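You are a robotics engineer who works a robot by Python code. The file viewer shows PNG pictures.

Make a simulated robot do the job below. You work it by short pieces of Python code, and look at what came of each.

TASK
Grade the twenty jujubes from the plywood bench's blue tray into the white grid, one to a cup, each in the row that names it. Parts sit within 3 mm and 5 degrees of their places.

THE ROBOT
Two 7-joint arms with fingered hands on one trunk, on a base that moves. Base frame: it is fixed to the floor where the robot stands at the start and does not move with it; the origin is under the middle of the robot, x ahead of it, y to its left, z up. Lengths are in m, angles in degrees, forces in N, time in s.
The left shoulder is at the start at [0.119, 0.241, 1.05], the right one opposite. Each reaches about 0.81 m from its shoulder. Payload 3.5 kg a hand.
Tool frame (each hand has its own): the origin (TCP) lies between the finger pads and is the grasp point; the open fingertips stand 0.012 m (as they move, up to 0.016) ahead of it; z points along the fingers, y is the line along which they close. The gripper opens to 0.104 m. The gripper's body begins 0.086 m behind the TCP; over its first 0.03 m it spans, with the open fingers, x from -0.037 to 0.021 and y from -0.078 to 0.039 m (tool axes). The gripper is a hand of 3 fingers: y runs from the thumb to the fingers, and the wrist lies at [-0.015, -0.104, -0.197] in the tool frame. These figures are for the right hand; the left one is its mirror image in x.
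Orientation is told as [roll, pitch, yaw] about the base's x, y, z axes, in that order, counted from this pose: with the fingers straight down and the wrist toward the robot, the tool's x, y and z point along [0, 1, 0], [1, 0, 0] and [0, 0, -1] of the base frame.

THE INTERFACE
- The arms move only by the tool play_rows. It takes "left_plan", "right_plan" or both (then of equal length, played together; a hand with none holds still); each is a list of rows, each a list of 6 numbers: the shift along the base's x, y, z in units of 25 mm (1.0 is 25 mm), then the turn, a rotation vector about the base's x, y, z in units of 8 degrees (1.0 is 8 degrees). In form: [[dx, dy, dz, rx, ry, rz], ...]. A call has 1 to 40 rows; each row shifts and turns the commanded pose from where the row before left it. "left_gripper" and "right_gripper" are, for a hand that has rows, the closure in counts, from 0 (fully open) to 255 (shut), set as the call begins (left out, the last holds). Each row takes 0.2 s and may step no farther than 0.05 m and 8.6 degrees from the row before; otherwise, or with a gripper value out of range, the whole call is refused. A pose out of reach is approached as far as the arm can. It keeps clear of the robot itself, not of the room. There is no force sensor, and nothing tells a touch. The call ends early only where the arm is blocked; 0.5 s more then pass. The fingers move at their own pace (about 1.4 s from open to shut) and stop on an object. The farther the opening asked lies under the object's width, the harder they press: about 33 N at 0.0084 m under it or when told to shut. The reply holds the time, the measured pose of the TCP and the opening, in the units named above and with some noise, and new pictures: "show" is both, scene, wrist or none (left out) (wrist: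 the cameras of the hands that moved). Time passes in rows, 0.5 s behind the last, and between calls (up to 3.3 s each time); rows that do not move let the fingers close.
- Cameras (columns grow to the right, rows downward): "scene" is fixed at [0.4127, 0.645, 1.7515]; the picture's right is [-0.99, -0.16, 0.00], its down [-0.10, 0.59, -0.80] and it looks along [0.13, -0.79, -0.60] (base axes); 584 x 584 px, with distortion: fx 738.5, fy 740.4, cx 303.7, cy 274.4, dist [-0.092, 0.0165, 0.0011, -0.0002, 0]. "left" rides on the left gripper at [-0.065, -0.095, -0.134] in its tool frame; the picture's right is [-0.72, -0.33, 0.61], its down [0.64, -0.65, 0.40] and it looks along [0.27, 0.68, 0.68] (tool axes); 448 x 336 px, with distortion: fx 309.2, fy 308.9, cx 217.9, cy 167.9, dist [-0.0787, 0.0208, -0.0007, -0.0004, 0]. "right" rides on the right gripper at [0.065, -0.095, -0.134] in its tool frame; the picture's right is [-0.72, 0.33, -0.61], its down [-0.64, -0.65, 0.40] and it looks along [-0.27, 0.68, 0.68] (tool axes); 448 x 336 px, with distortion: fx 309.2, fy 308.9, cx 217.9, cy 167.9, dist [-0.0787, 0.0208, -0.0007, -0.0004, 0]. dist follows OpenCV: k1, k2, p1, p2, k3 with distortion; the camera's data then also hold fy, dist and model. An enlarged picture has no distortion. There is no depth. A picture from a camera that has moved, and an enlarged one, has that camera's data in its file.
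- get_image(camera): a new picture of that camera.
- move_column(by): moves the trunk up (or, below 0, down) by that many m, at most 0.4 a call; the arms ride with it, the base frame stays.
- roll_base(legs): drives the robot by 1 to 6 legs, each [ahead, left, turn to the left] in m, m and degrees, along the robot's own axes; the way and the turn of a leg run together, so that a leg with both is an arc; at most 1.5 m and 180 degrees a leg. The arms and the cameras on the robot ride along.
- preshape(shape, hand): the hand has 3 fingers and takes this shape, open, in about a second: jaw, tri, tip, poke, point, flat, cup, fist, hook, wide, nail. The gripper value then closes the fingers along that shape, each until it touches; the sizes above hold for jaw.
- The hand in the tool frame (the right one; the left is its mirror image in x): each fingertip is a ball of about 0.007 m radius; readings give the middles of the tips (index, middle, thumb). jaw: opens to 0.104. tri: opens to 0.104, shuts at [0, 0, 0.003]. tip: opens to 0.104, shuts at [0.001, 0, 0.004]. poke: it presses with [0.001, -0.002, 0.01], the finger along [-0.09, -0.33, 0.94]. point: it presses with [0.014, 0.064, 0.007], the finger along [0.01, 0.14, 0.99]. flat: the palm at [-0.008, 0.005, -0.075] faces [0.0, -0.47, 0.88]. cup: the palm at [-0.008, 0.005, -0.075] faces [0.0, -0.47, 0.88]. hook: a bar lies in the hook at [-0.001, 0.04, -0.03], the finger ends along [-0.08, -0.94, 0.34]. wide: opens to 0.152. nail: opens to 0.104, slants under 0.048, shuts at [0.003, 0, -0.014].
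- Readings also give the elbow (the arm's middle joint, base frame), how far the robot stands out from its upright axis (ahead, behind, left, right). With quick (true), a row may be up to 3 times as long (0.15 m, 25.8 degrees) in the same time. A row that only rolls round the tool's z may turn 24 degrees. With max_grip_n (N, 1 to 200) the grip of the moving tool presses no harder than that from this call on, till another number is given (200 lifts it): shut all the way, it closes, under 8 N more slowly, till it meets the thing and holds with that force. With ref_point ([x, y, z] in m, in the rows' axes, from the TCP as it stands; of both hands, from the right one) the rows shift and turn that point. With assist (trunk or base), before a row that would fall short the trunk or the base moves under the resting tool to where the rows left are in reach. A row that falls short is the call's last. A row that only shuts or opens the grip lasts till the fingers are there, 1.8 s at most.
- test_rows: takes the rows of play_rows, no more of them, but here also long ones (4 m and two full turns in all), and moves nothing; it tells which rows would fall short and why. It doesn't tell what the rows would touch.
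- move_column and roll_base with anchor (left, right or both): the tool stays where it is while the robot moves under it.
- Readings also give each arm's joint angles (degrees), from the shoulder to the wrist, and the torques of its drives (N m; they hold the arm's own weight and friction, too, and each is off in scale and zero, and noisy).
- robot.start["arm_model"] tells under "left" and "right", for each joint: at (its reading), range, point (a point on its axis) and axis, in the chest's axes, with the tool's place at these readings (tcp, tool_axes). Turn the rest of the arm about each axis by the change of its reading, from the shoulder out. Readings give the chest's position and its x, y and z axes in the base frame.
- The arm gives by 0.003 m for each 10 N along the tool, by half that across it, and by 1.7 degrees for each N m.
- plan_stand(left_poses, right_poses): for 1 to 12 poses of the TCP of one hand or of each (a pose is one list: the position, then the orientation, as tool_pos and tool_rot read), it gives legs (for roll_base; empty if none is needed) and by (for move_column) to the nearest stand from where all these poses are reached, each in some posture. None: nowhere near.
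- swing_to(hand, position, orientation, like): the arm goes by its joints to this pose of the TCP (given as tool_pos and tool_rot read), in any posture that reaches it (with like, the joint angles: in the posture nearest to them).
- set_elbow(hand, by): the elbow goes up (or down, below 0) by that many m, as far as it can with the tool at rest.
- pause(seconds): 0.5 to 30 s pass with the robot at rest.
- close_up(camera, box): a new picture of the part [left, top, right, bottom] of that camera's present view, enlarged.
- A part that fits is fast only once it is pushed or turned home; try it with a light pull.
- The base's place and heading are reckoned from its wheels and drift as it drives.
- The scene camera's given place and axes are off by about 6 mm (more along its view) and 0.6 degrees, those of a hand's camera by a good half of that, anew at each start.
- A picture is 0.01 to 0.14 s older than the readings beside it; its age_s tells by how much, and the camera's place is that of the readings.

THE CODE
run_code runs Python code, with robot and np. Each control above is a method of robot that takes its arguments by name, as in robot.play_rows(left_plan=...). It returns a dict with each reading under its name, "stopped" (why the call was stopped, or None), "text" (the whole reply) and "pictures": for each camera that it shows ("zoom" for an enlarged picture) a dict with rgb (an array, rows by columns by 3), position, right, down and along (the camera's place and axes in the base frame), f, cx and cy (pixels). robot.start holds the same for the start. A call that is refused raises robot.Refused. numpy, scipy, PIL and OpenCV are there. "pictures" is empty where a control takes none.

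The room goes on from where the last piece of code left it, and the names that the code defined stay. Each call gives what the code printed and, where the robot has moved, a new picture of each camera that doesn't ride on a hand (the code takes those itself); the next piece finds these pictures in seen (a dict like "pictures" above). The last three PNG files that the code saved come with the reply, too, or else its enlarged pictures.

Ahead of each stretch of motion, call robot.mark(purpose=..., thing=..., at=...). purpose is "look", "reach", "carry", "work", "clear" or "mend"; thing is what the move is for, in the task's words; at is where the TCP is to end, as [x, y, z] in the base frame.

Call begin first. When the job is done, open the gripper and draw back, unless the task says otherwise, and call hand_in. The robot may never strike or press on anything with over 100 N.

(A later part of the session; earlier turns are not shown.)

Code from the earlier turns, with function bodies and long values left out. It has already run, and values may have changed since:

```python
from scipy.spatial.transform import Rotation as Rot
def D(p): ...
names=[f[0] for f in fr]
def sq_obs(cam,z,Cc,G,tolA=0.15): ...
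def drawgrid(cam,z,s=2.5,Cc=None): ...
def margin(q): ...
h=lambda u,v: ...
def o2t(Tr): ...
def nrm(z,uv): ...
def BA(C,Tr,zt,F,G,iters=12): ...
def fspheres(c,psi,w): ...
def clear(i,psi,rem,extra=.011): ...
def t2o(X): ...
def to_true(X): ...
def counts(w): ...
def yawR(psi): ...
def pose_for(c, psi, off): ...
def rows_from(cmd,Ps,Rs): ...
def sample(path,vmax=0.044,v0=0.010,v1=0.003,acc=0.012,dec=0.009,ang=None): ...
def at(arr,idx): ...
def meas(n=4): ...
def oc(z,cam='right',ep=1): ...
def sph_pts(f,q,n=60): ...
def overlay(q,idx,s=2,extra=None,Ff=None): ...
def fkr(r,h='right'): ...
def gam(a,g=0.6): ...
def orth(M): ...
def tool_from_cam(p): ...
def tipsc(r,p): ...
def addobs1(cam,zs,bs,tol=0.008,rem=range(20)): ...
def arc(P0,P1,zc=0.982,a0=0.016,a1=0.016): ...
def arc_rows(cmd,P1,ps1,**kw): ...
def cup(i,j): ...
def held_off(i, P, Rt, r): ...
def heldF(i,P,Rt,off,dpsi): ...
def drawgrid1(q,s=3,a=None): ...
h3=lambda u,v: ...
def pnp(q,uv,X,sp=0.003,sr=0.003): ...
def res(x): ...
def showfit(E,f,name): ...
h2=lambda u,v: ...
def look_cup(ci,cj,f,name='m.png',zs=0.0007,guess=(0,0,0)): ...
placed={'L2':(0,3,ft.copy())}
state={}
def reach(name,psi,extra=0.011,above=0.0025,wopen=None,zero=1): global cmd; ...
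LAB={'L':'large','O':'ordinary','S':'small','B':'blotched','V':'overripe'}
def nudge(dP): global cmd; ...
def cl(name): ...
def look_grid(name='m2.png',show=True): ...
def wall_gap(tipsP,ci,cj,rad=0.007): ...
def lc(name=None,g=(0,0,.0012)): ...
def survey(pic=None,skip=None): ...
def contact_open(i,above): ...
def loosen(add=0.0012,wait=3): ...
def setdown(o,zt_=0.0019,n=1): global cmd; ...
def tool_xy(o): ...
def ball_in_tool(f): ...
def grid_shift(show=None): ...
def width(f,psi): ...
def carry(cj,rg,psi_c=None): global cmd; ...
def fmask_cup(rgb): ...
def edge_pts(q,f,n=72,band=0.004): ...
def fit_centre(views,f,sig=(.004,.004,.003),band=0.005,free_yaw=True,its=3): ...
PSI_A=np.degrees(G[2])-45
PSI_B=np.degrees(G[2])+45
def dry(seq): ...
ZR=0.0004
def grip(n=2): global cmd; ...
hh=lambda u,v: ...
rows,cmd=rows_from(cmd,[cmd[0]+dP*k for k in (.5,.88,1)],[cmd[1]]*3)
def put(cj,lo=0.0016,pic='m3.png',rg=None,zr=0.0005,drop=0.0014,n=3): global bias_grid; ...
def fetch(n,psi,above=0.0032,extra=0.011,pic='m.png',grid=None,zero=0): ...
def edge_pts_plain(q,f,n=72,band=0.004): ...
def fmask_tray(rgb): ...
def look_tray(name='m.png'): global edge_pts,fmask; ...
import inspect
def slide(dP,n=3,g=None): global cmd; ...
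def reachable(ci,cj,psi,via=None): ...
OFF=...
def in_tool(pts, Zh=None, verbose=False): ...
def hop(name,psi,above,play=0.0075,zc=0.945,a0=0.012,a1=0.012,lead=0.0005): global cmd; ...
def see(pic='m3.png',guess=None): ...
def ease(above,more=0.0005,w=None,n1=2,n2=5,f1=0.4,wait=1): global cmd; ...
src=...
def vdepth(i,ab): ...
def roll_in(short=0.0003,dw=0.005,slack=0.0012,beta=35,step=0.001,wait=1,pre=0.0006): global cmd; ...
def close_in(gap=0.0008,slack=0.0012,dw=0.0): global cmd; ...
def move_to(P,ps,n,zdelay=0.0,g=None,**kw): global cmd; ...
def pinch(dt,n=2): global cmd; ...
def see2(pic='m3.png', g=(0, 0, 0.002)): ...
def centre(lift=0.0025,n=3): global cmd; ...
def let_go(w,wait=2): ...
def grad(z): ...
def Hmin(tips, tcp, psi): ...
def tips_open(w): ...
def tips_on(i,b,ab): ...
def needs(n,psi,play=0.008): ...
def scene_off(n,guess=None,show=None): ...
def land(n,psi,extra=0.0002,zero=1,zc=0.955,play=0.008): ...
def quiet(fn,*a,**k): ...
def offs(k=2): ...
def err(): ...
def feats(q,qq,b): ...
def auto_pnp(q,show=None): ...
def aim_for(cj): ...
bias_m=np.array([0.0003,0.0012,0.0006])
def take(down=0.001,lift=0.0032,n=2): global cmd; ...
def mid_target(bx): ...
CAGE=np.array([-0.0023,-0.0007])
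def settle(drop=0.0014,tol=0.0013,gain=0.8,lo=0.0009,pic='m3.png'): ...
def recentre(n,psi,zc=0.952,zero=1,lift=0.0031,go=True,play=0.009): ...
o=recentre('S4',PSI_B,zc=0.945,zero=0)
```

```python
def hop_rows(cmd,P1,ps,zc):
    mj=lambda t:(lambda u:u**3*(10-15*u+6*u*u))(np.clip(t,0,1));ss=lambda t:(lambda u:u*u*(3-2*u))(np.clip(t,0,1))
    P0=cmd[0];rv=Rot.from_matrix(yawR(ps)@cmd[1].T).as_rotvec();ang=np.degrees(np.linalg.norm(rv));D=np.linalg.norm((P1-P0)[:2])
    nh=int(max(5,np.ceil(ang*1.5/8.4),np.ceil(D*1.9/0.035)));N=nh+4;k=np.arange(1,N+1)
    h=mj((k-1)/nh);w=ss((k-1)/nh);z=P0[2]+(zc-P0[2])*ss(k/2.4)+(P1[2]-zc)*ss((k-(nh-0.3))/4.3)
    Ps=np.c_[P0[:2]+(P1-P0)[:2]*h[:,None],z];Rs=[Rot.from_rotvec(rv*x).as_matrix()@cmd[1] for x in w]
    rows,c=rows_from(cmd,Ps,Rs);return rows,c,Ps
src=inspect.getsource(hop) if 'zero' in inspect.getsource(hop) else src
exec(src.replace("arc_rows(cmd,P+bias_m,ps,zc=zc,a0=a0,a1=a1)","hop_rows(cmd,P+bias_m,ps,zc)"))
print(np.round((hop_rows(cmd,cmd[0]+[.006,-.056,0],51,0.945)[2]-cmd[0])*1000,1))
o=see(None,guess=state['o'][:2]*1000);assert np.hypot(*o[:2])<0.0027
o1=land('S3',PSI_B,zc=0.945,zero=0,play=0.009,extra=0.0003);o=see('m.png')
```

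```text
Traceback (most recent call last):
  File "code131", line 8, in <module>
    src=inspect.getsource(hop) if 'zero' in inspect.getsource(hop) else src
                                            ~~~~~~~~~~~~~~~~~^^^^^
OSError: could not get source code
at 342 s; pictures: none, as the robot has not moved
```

```python
def hop(name,psi,above,play=0.0075,zc=0.945,a0=0,a1=0,lead=0.0,zero=1):
    global cmd
    ci,cj,f=placed[name];i=names.index(name)
    ball=cup(ci,cj)+[OFF[name][0]/1000,OFF[name][1]/1000,f[5]+ZR]
    w=contact_open(i,above)+play-0.0007
    P,ps=pose_for(ball,psi,[CAGE[0],CAGE[1]-lead,0.0035+above])
    rows,c,Ps=hop_rows(cmd,P+bias_m,ps,zc);rows=[[0.]*6]*zero+rows
    tx=robot.test_rows(right_plan=rows)['text'];assert 'every row is in reach' in tx,tx
    robot.mark(purpose='mend',thing=LAB[name[0]]+' jujube that rolled off the middle of its cup',at=[float(x) for x in P])
    r=robot.play_rows(right_plan=rows,right_gripper=counts(w),show='wrist');cmd=c
    state.update(name=name,i=i,psi=psi,r=r,cup=(ci,cj),f=f,above=above,w=w)
    print('hop',name,'rows',len(rows),r['stopped'],'open',round(w,4),r['right_grip_width'],'above',round(above*1000,1),'read-cmd',np.round((np.array(r['right_tool_pos'])-c[0])*1000,1),r['right_joint angles'])
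    return r
print(np.round((hop_rows(cmd,cmd[0]+[.006,-.056,0],51,0.945)[2]-cmd[0])*1000,1))
o=see(None,guess=state['o'][:2]*1000);assert np.hypot(*o[:2])<0.0027
o1=land('S3',PSI_B,zc=0.945,zero=0,play=0.009,extra=0.0003);o=see('m.png')
```

```text
[[  0.    0.   10.1]
 [  0.3  -3.2  24.9]
 [  1.9 -17.8  26.9]
 [  4.1 -38.2  26.9]
 [  5.7 -52.8  26.5]
 [  6.  -56.   21. ]
 [  6.  -56.   12. ]
 [  6.  -56.    3.7]
 [  6.  -56.    0. ]]
offset mm [ 1.8 -0.   0.4] pnp [-1.3  1.9  1.5] 79 0.26 [33, 37]
cup middle in tool [-3.3 -1.2 12. ] ball in tool [-4.7 -0.1 12. ]
hop S3 rows 9 None open 0.0272 0.0252 above 7.0 read-cmd [-0.6 -0.1  0.1] [50.4, 78.9, -57.5, 61.6, 125.0, -57.6, -70.5]
offset mm [-0.7 -5.4  0.4] pnp [-2.2  1.6  0.9] 113 0.34 [49, 64]
cup middle in tool [-0.5  2.  10.4] ball in tool [-3.3 -2.7 10.4]
L2 (0, 3) [-0.9 -3.2] |3.4| 56; L1 (0, 2) [-0.2 -3.7] |3.7| 45; L3 (0, 1) [ 3.4 -0.7] |3.4| 44; L4 (0, 0) [ 3.4 -2.6] |4.3| 58; B3 (3, 3) [1.2 1.2] |1.7| 59; B4 (3, 2) [-0.9 -1.8] |2.1| 47; B1 (3, 1) [-0.8 -1.4] |1.6| 49; O4 (1, 3) [-1.9 -2.4] |3.1| 16; O1 (1, 2) [-1.7 -3.7] |4.1| 60; O2 (1, 1) [ 0.7 -3.4] |3.4| 54; O3 (1, 0) [ 0.6 -2. ] |2.1| 57; B2 (3, 0) [0.7 1.7] |1.8| 64; V1 (4, 3) [0.6 0.4] |0.7| 61; V2 (4, 2) [ 0.5 -0.2] |0.5| 51; V3 (4, 1) [ 0.1 -1.4] |1.4| 54; V4 (4, 0) [-0.6 -2.5] |2.6| 66; S1 (2, 3) [ 0.3 -4.6] |4.6| 65; S3 (2, 2) [-1.4 -6.2] |6.4| 67; S4 (2, 1) [1.3 0.6] |1.5| 72; S2 (2, 0) [0.1 1.5] |1.5| 72; 
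offset mm [-0.7 -5.5  0.4] pnp [-2.2  1.5  0.9] 116 0.31 [49, 64]
cup middle in tool [-0.5  2.  10.4] ball in tool [-3.3 -2.7 10.4]
at 345 s; pictures: scene, m.png
```

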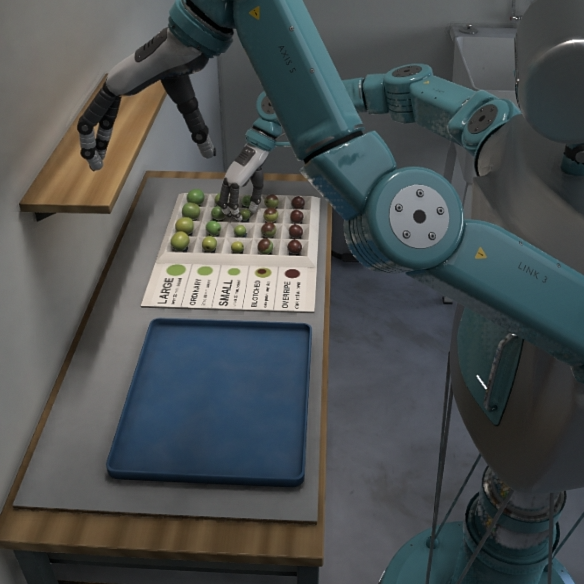

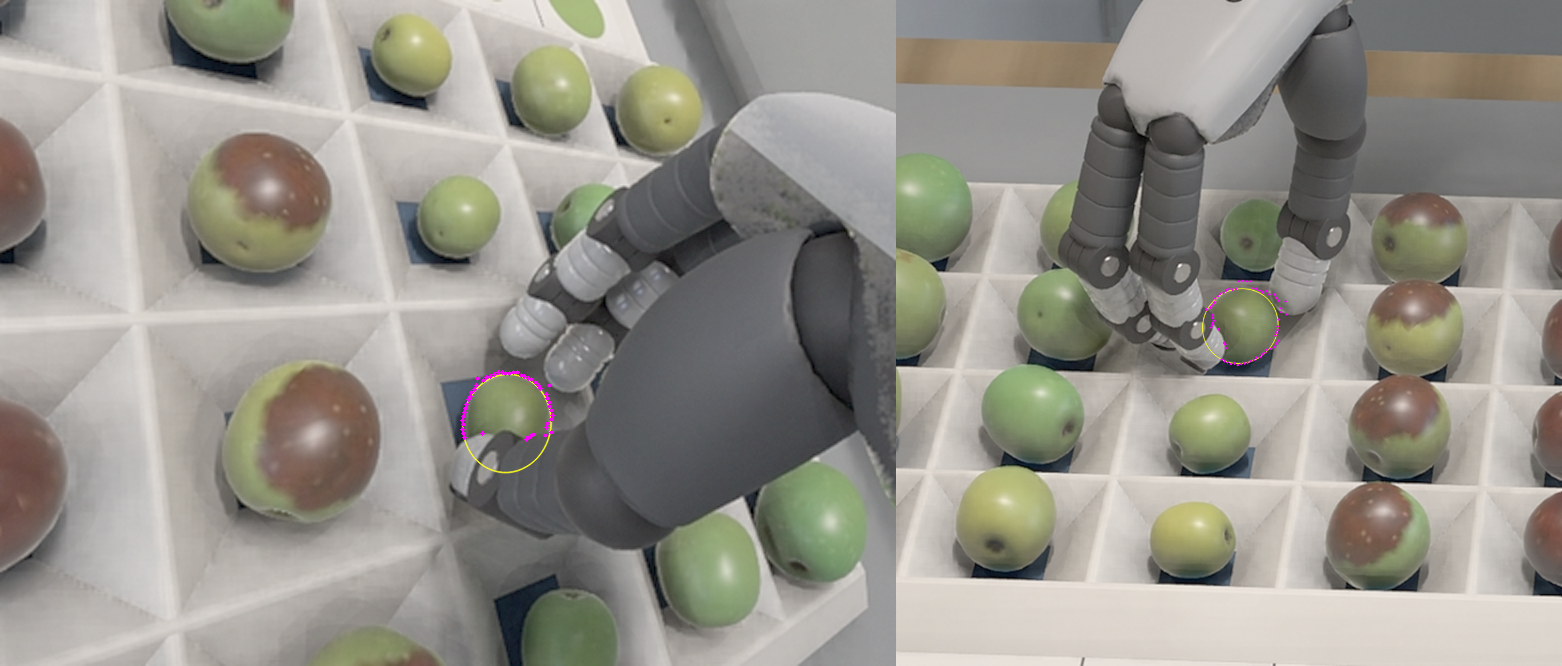

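```python
def take(down=0.001,lift=0.0032,n=2,ky=0.4):
    global cmd
    b=state['ball'];p0=np.r_[np.array([0.7,ky])*(b[:2]-[-0.0025,-0.0006]),down]
    p0[:2]*=np.abs(p0[:2])>0.0007
    bx=0.5*(b[0]-p0[0])+0.5*-0.0022;d=np.r_[0.92*(state['mid'][:2]-mid_target(bx)),down-lift]
    pts=[p0]*3+[p0+(d-p0)*[a,a,c] for a,c in [(.1,.8),(.65,1),(1,1)]]
    rows,cmd=rows_from(cmd,[cmd[0]+cmd[1]@p for p in pts],[cmd[1]]*len(pts))
    robot.mark(purpose='mend',thing=LAB[state['name'][0]]+' jujube to the middle of its cup',at=[float(x) for x in cmd[0]])
    r=robot.play_rows(right_plan=rows,right_gripper=255,max_grip_n=n);state['rg']=r
    print('take',np.round(p0*1000,1),np.round(d*1000,1),r['stopped'],r['right_grip_width'],r['right_fingertips'],'read-cmd',np.round((np.array(r['right_tool_pos'])-cmd[0])*1000,1));return r
def aim_for(cj): return np.array([0.0,0.0008,0])
r=take(down=0.0027,lift=0.003);o=see2('m2.png');e=err()
```

```text
take [-0.  -0.8  2.7] [ 2.6  2.6 -0.3] None 0.0143 [[0.0068, 0.0133, 0.0035], [-0.0107, 0.0151, 0.0043], [0.0, -0.0176, 0.0029]] read-cmd [-1.3 -0.7  0.5]
offset mm [-0.  -1.2  3.4] pnp [-0.9  2.   0.2] 115 0.31 [42, 38]
cup middle in tool [-2.4  0.  11.3] ball in tool [-3.2 -0.9  8.2] held at [-3.3 -2.7 10.4]
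hand error in tool [1.2 0.9] height 3.1
at 346 s; pictures: scene, m2.png
```

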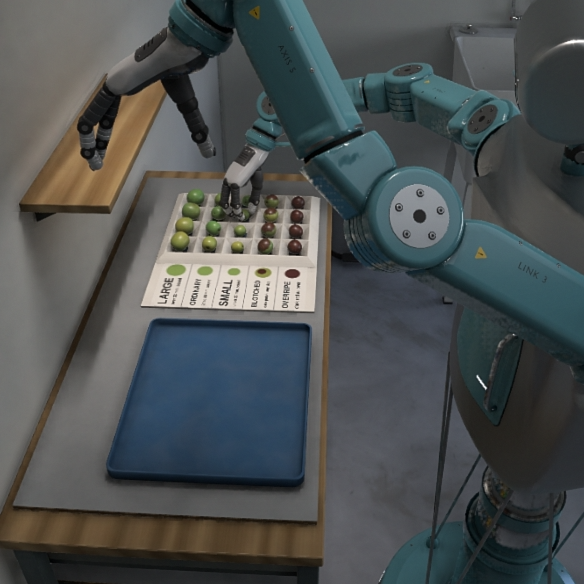

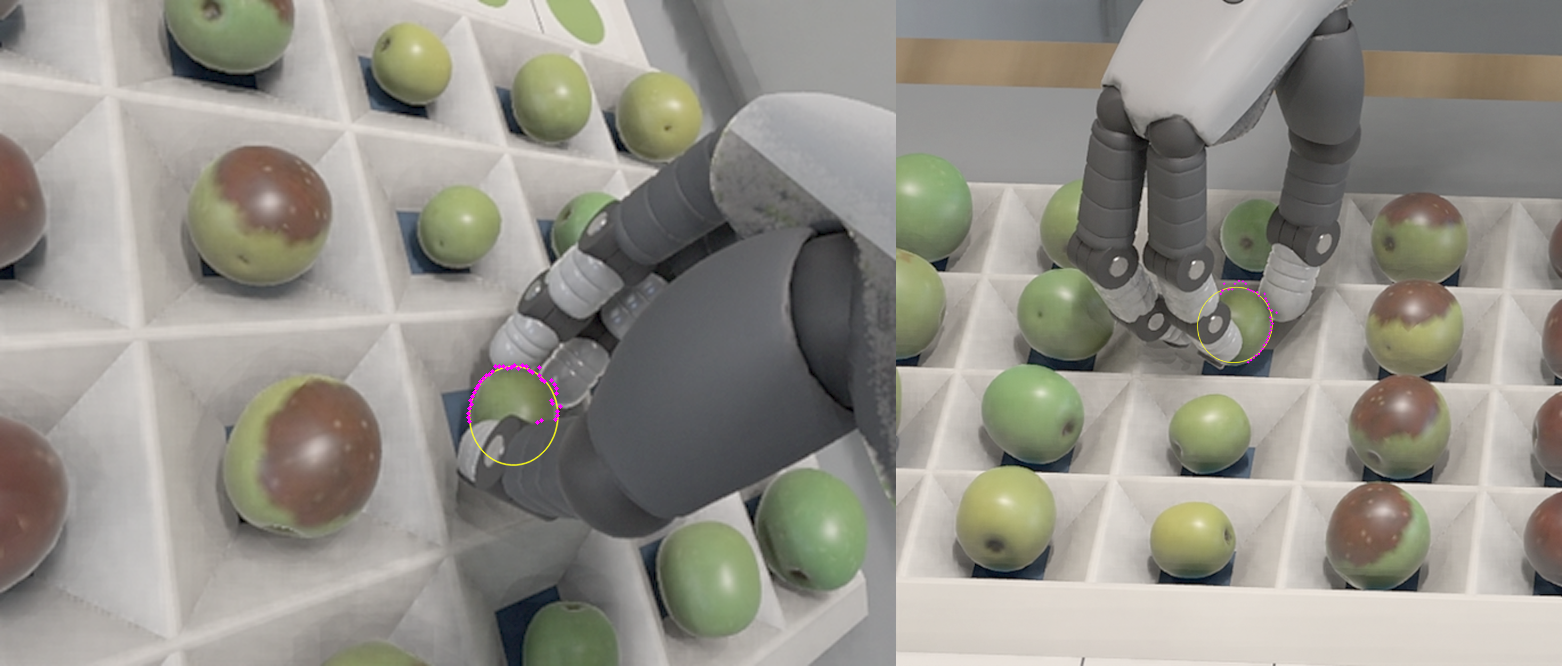

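```python
o=settle(drop=0.0012,lo=0.0006)
```

```text
hand error in tool [1.2 0.9] height 3.1
read-cmd [-0.2 -1.2  0.6] None 0.0149
offset mm [-0.5  0.   1.1] pnp [-0.6  0.8  1.3] 113 0.36 [42, 37]
cup middle in tool [-3.4 -0.9  8.9] ball in tool [-3.1 -1.1  8.2] held at [-3.3 -2.7 10.4]
hand error in tool [ 0.1 -0. ] height 0.7
let go 0.0204 0.0211 [[0.0061, 0.0154, 0.0042], [-0.011, 0.0188, 0.0044], [-0.0001, -0.0201, 0.0026]]
offset mm [ 1.  -0.7  0.4] pnp [-1.   0.8  1.8] 115 0.33 [50, 40]
cup middle in tool [-3.4 -0.5  8.7] ball in tool [-4.6 -0.4  8.7]
at 349 s; pictures: scene, m3.png
```

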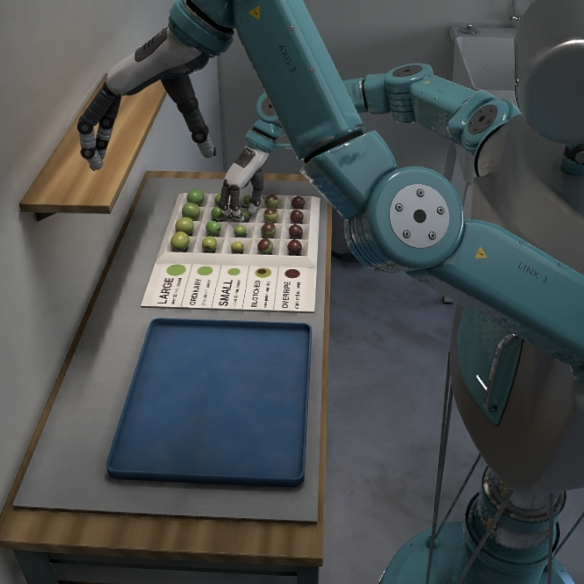

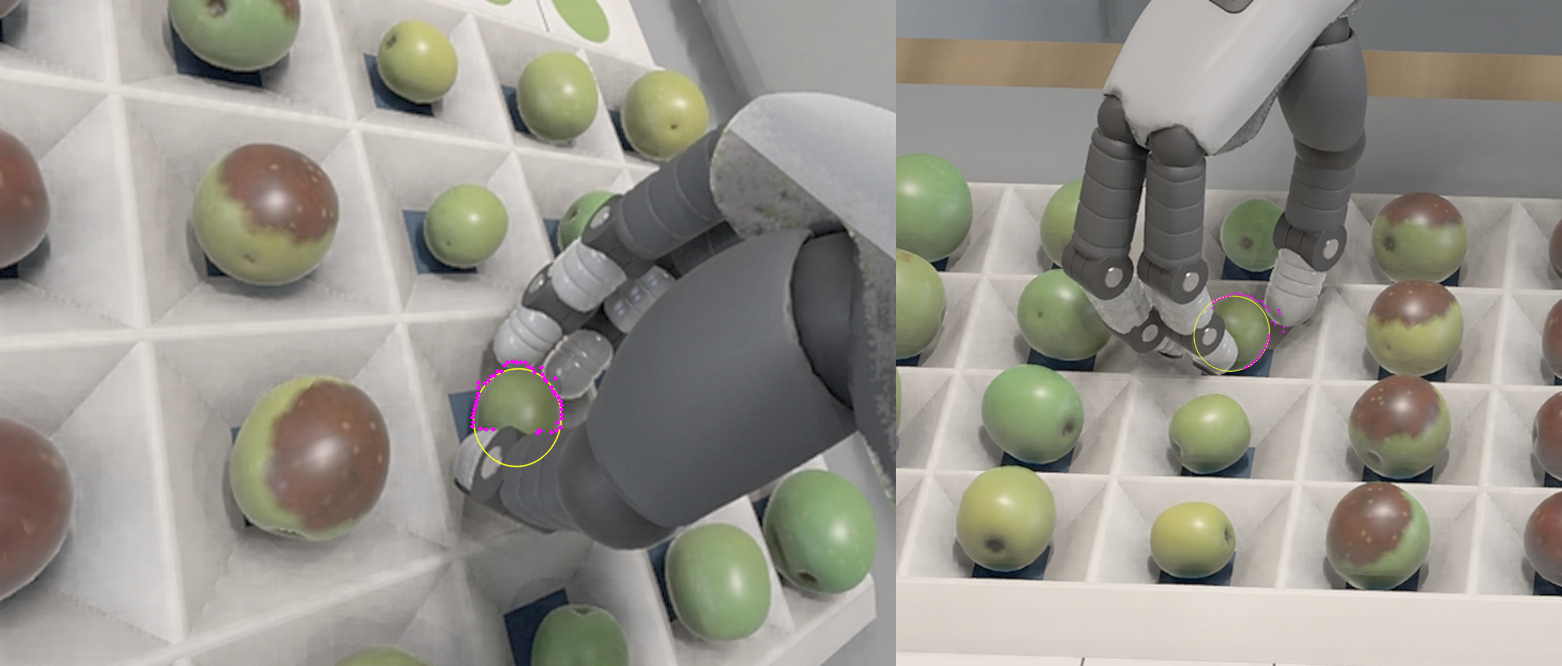

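```python
OFF['S1']=(-.2,-4.6)
o=see(None,guess=state['o'][:2]*1000);assert np.hypot(*o[:2])<0.0024
o1=land('S1',PSI_B,zc=0.945,zero=0,play=0.009,extra=0.0003);o=see('m.png')
assert np.hypot(*(o-o1)[:2])<0.0005 and abs(state['ball'][0]+.0025)<.003 and abs(state['ball'][1]+.0006)<.003
r=take(down=float(np.clip(state['ball'][2]-0.0078,0,0.003)),lift=0.003);o=see2('m2.png');o=settle(drop=0.0016,lo=0.0005)
```

```text
offset mm [ 1.  -0.8  0.4] pnp [-1.   0.8  1.8] 117 0.33 [49, 39]
cup middle in tool [-3.3 -0.6  8.7] ball in tool [-4.7 -0.5  8.7]
hop S1 rows 9 None open 0.027 0.0248 above 7.3 read-cmd [ 1.6 -1.4  1. ] [55.9, 70.4, -52.5, 36.4, 121.0, -71.6, -83.4]
offset mm [-0.4 -4.9  0.4] pnp [-1.5  2.2  0.4] 92 0.22 [61, 66]
cup middle in tool [ 2.   3.3 11.7] ball in tool [-0.7 -0.7 11.6]
L2 (0, 3) [-0.9 -3.3] |3.4| 56; L1 (0, 2) [-0.2 -3.7] |3.7| 45; L3 (0, 1) [ 3.3 -0.8] |3.4| 44; L4 (0, 0) [ 3.3 -2.5] |4.2| 58; B3 (3, 3) [1.4 0.6] |1.5| 59; B4 (3, 2) [-1.  -1.8] |2.1| 48; B1 (3, 1) [-0.8 -1.5] |1.7| 50; O4 (1, 3) [-1.6 -2.3] |2.8| 59; O1 (1, 2) [-2.  -5.2] |5.6| 50; O2 (1, 1) [ 0.7 -3.4] |3.5| 54; O3 (1, 0) [ 0.6 -2. ] |2.1| 58; B2 (3, 0) [0.7 1.6] |1.8| 64; V1 (4, 3) [0.5 0.2] |0.6| 61; V2 (4, 2) [ 0.5 -0.3] |0.6| 51; V3 (4, 1) [ 0.  -1.5] |1.5| 54; V4 (4, 0) [-0.6 -2.6] |2.7| 65; S1 (2, 3) [-0.8 -4.9] |5.0| 72; S3 (2, 2) [ 1.  -1.3] |1.6| 72; S4 (2, 1) [1.4 0.5] |1.5| 72; S2 (2, 0) [0.2 1.4] |1.4| 72; 
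offset mm [-0.4 -5.   0.4] pnp [-1.5  2.2  0.3] 91 0.22 [59, 67]
cup middle in tool [ 2.   3.3 11.6] ball in tool [-0.8 -0.9 11.6]
take [ 1.2 -0.   3. ] [4.2 3.8 0. ] None 0.0135 [[0.0058, 0.0134, 0.005], [-0.0114, 0.0156, 0.0044], [0.0003, -0.017, 0.0035]] read-cmd [ 0.4 -1.7  1.1]
offset mm [-0.5  0.   2.9] pnp [-0.8  1.4 -0. ] 89 0.23 [49, 39]
cup middle in tool [-2.3  0.7 11.3] ball in tool [-1.8  0.4  8.8] held at [-0.8 -0.9 11.6]
hand error in tool [0.1 1.5] height 2.5
read-cmd [-0.1 -2.   1.4] None 0.0135
offset mm [-0.1  1.4  2.4] pnp [ 0.2  0.9 -0.5] 88 0.23 [48, 39]
cup middle in tool [-2.9 -0.7 11.1] ball in tool [-1.9  0.3  9.1] held at [-0.8 -0.9 11.6]
hand error in tool [-0.5  0.2] height 2.0
let go 0.0199 0.0198 [[0.0066, 0.0164, 0.0037], [-0.0115, 0.017, 0.0036], [-0.0009, -0.02, 0.0024]]
offset mm [1.8 0.6 0.4] pnp [-0.5  0.7 -0.1] 93 0.32 [52, 39]
cup middle in tool [-3.4 -0.2 11.6] ball in tool [-4.4  1.4 11.6]
at 356 s; pictures: scene, m.png, m2.png, m3.png
```

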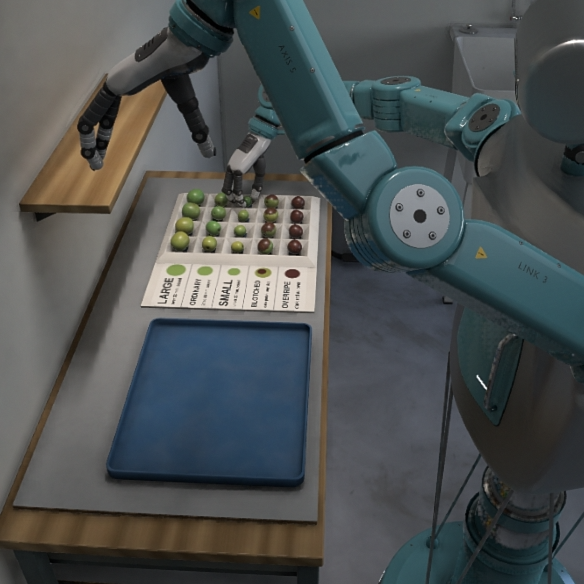

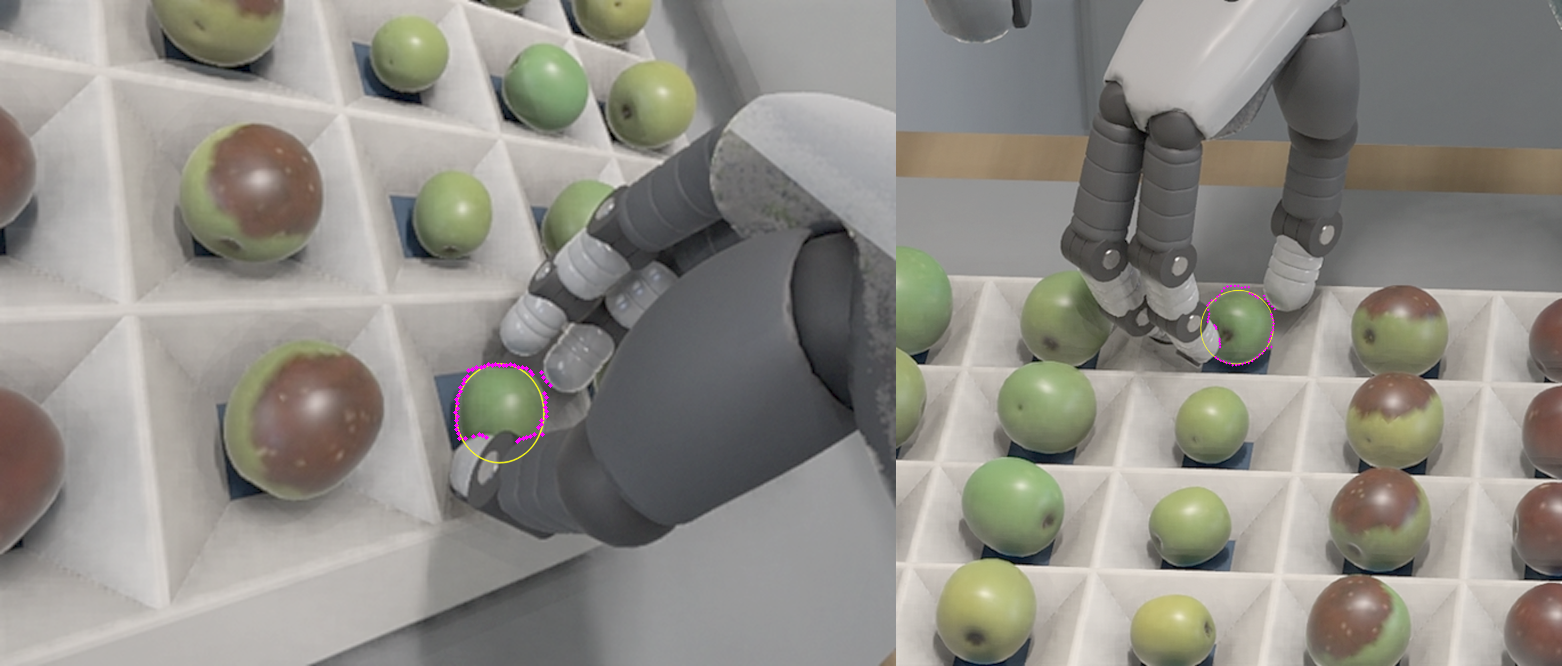

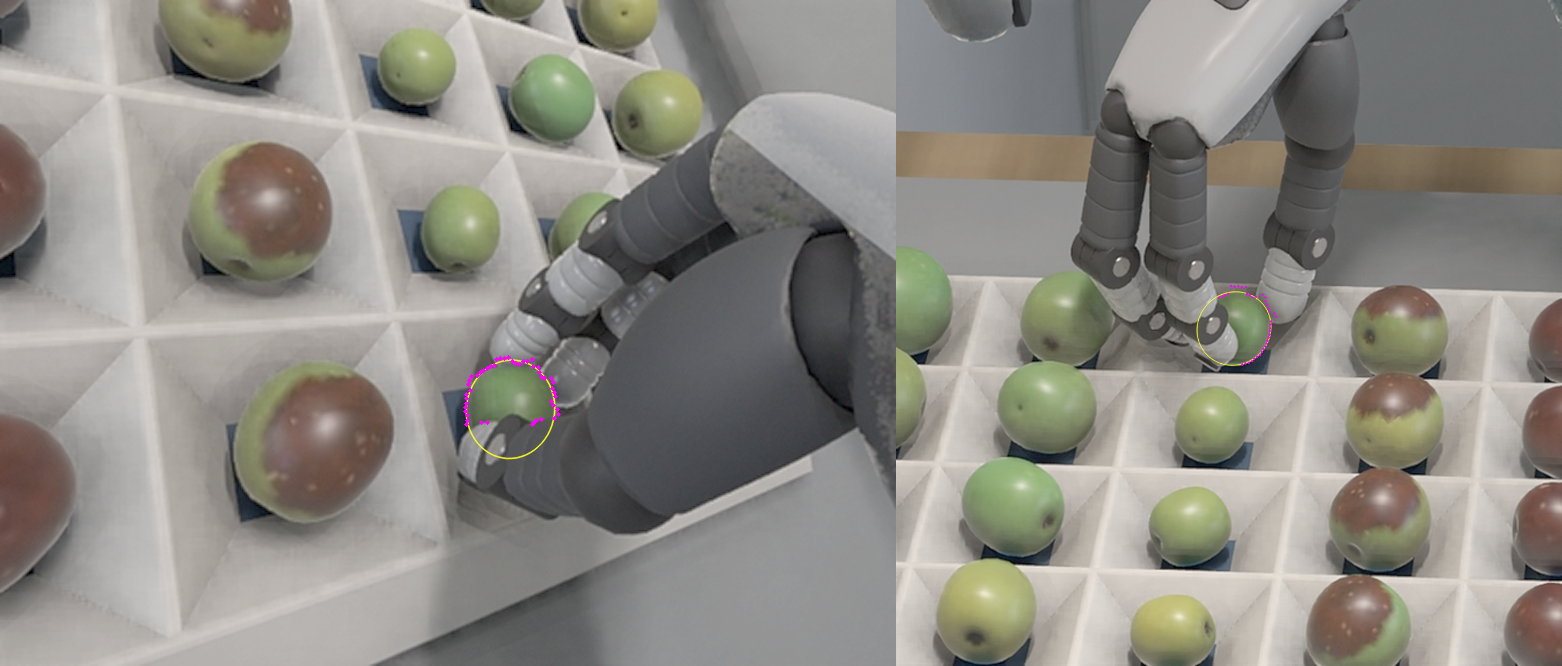

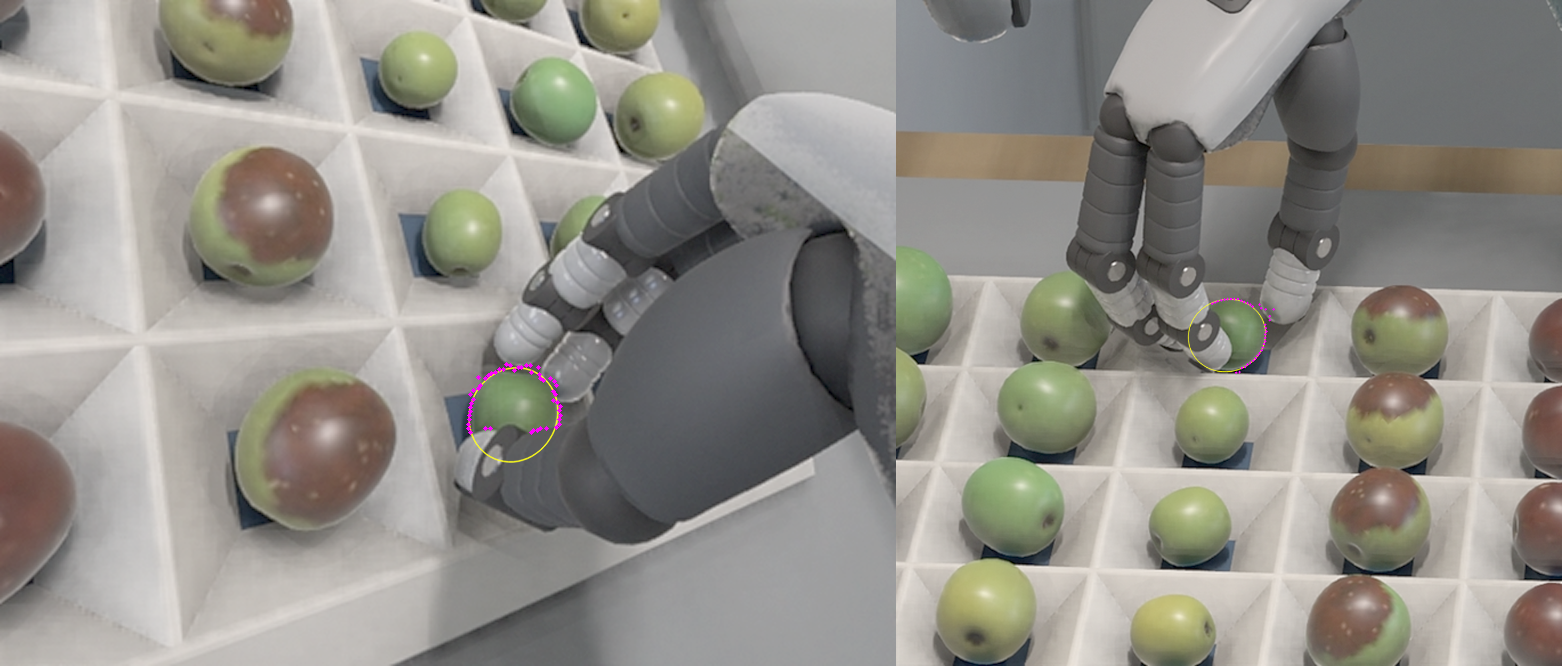

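```python
OFF.update(O4=(-1.8,-3.0),O1=(-2.0,-5.2),O2=(.7,-3.4),L1=(-.2,-3.7),L2=(-.9,-3.3),L3=(3.3,-.8),L4=(3.3,-2.6))
bias_m=np.array([0.0,0.0007,0.0003])
print([needs(n,-27,.009) for n in ('O4','O1','O2')],[needs(n,PSI_A,.009) for n in ('L4','L3','L1','L2')])
o=see(None,guess=state['o'][:2]*1000);assert np.hypot(*o[:2])<0.0025
o1=land('O4',-27,zc=0.95,zero=0,play=0.009,extra=0.0003);o=see('m.png')
```

```text
[[np.float64(6.4), np.float64(3.6), np.float64(4.8)], [np.float64(7.0), np.float64(5.4), np.float64(4.8)], [np.float64(7.1), np.float64(4.2), np.float64(4.8)]] [[np.float64(3.4), np.float64(3.4), np.float64(2.5)], [np.float64(3.5), np.float64(3.5), np.float64(2.5)], [np.float64(3.8), np.float64(3.8), np.float64(2.6)], [np.float64(3.6), np.float64(3.6), np.float64(2.5)]]
offset mm [ 2.7 -1.9  0.4] pnp [-1.1  0.2  0.8] 93 0.25 [44, 39]
cup middle in tool [-2.8 -0.1 11.3] ball in tool [-6.1  0.1 11.3]
Traceback (most recent call last):
  File "code136", line 4, in <module>
    o=see(None,guess=state['o'][:2]*1000);assert np.hypot(*o[:2])<0.0025
                                                 ^^^^^^^^^^^^^^^^^^^^^^^
AssertionError
at 358 s; pictures: 971_zoom.png, 972_zoom.png, 973_zoom.png
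```

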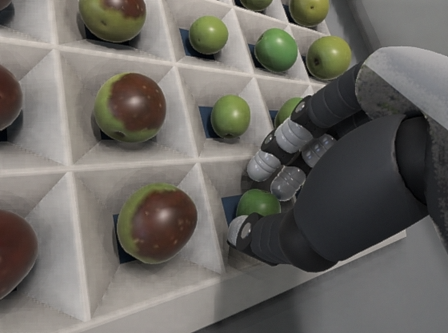

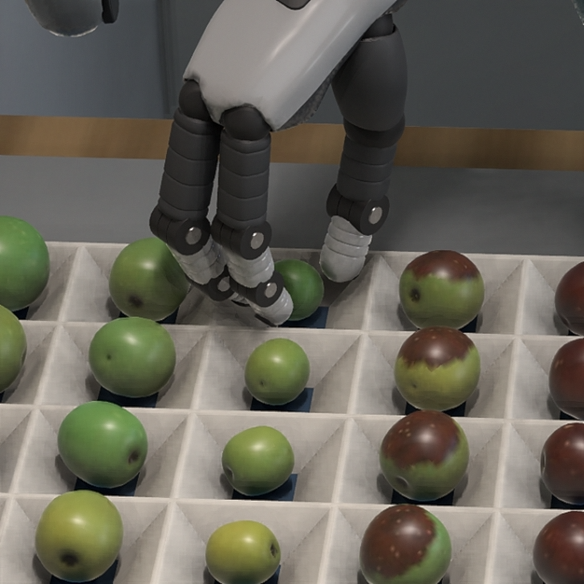

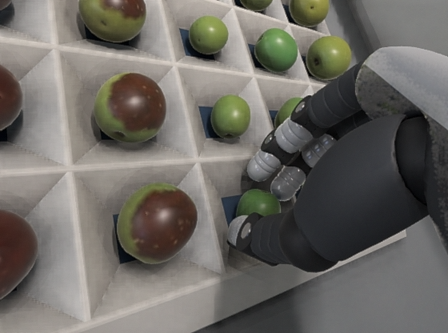

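```python
robot.mark(purpose='mend',thing='small jujube that rolled off the middle of its cup',at=[float(x) for x in cmd[0]+cmd[1]@np.array([-.003,0,.001])])
r=slide(cmd[1]@np.array([-.003,.0003,.001]),2);o=see('m.png',guess=(2.7,-1.9))
assert abs(state['ball'][0]+.0028)<.0022
r=take(down=float(np.clip(state['ball'][2]-0.009,0,0.002)),lift=0.0018);o=see2('m2.png');e=err()
```

```text
read-cmd [-0.6  0.2  1.9] None 0.0191
offset mm [ 3.6 -1.7  0.4] pnp [-1.3  0.7  1.3] 90 0.25 [43, 42]
cup middle in tool [-1.5 -1.9 11.1] ball in tool [-5.4 -1.  11.1]
Traceback (most recent call last):
  File "code137", line 3, in <module>
    assert abs(state['ball'][0]+.0028)<.0022
           ^^^^^^^^^^^^^^^^^^^^^^^^^^^^^^^^^
AssertionError
at 360 s; pictures: scene, m.png
```

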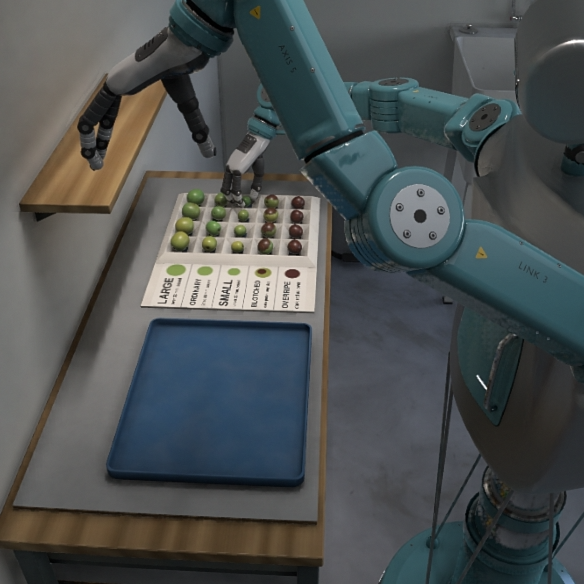

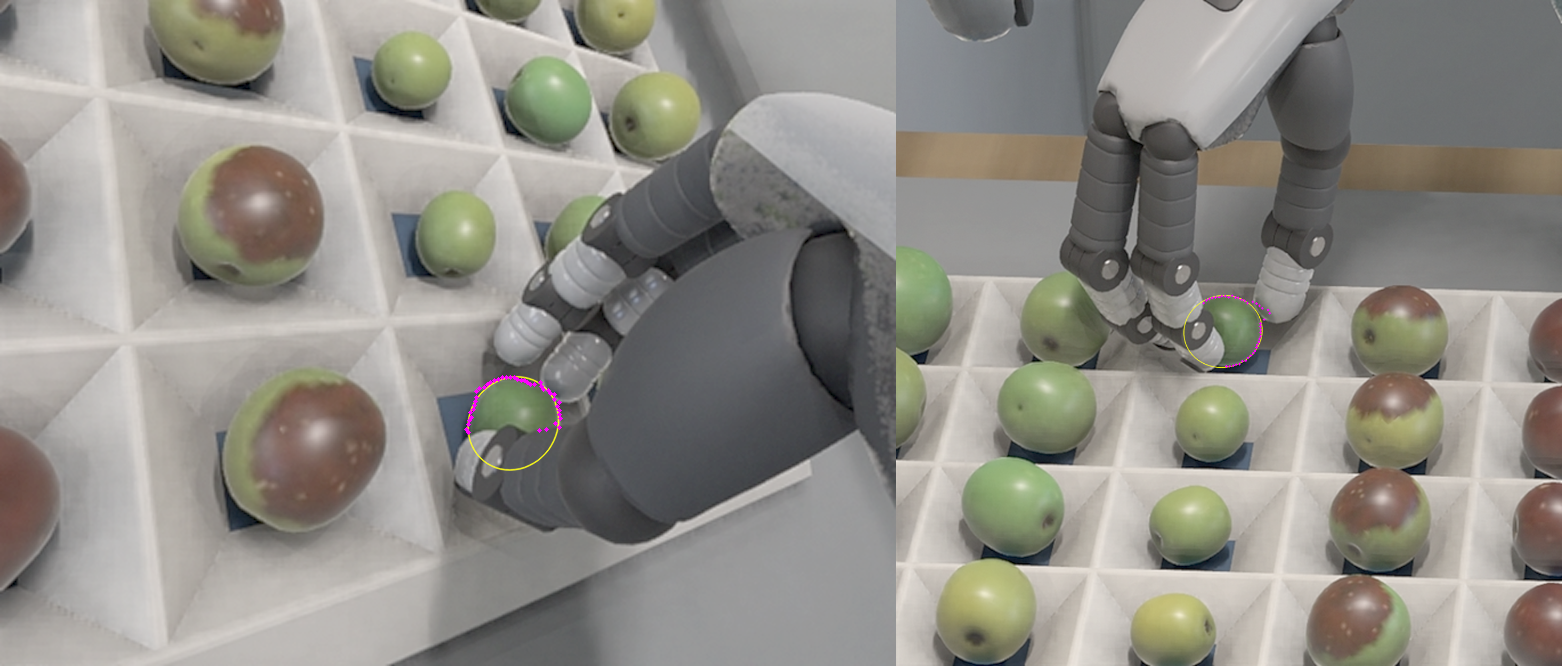

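```python
r=slide(cmd[1]@np.array([-.0024,-.001,0]),2);o=see('m.png',guess=(3.6,-1.7));o2=see(None,guess=(3.6,-1.7))
assert abs(state['ball'][0]+.0028)<.0018
r=take(down=float(np.clip(state['ball'][2]-0.0098,0,0.002)),lift=0.0016);o=see2('m2.png');e=err()
```

```text
read-cmd [-0.7 -1.8  3.3] None 0.0184
offset mm [ 3.9 -2.3  0.4] pnp [-1.1  1.2 -0.6] 88 0.26 [57, 52]
cup middle in tool [ 2.2 -0.  11.1] ball in tool [-2.2  0.6 11.1]
offset mm [ 4.  -2.4  0.4] pnp [-1.   1.2 -0.5] 86 0.24 [59, 51]
cup middle in tool [ 2.2  0.  11.1] ball in tool [-2.4  0.7 11.1]
take [0.  0.  1.3] [ 4.6  0.8 -0.3] None 0.0162 [[0.0056, 0.0112, 0.0051], [-0.0112, 0.0139, 0.003], [0.0, -0.0193, 0.0033]] read-cmd [ 1.7 -1.1 -0.6]
offset mm [ 2.5 -1.5  0.5] pnp [-1.   2.  -0.3] 86 0.25 [44, 30]
cup middle in tool [-1.5 -1.5  8.9] ball in tool [-4.4 -1.   8.8] held at [-2.4  0.7 11.1]
hand error in tool [ 3.4 -0.6] height 0.1
at 362 s; pictures: scene, m.png, m2.png
```

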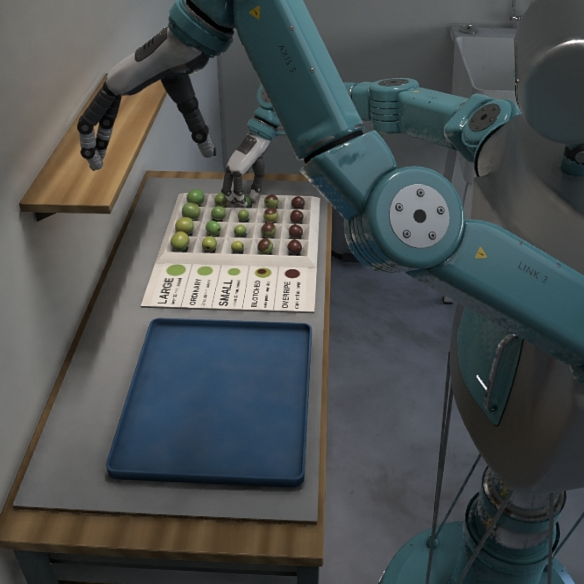

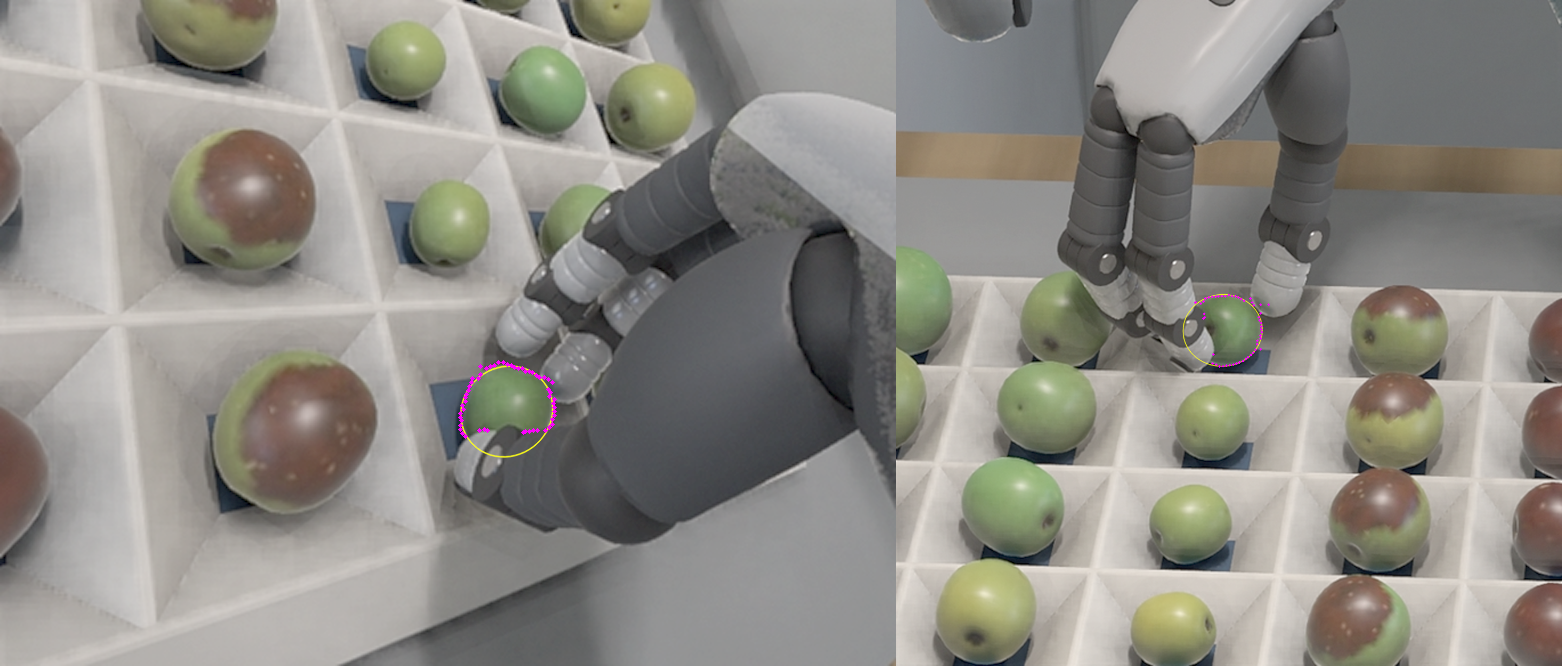

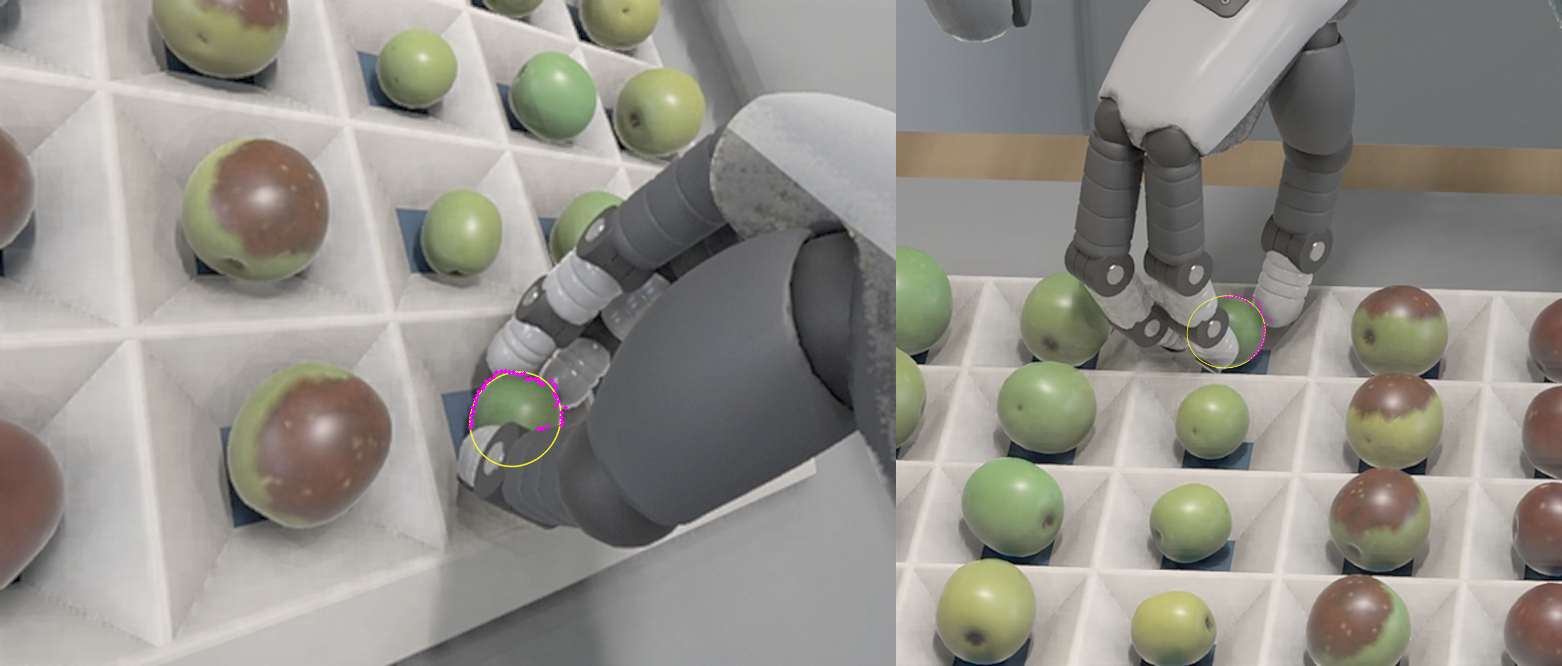

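```python
r=slide(cmd[1]@np.array([.0033,-.0005,-.0014]),3);o=see2('m2.png',g=(0,.001,.001));o=settle(lo=0.0004)
```

```text
read-cmd [ 1.1 -1.5  0.5] None 0.0154
offset mm [ 2.  -1.8  1.2] pnp [ 0.6  1.7 -0.2] 88 0.25 [30, 15]
cup middle in tool [-4.7 -1.  10.5] ball in tool [-7.4 -1.2  9.7] held at [-2.4  0.7 11.1]
hand error in tool [ 3.2 -0.2] height 0.8
read-cmd [-0.2 -1.4  0.6] None 0.0149
offset mm [-1.6 -1.7  1.3] pnp [-0.3  0.3  0.2] 91 0.24 [26, 11]
cup middle in tool [-8.3 -0.1 11. ] ball in tool [-8.1 -2.5 10.1] held at [-2.4  0.7 11.1]
hand error in tool [0.3 0.7] height 0.9
let go 0.0191 0.0187 [[0.0056, 0.0098, 0.0026], [-0.0106, 0.0155, 0.0041], [0.0001, -0.018, 0.0021]]
offset mm [ 1.9 -3.5  0.4] pnp [-0.4  0.3  0.5] 92 0.25 [22, 17]
cup middle in tool [-8.3 -0.9 11.2] ball in tool [-12.   -2.5  11.2]
at 366 s; pictures: scene, m2.png, m3.png
```

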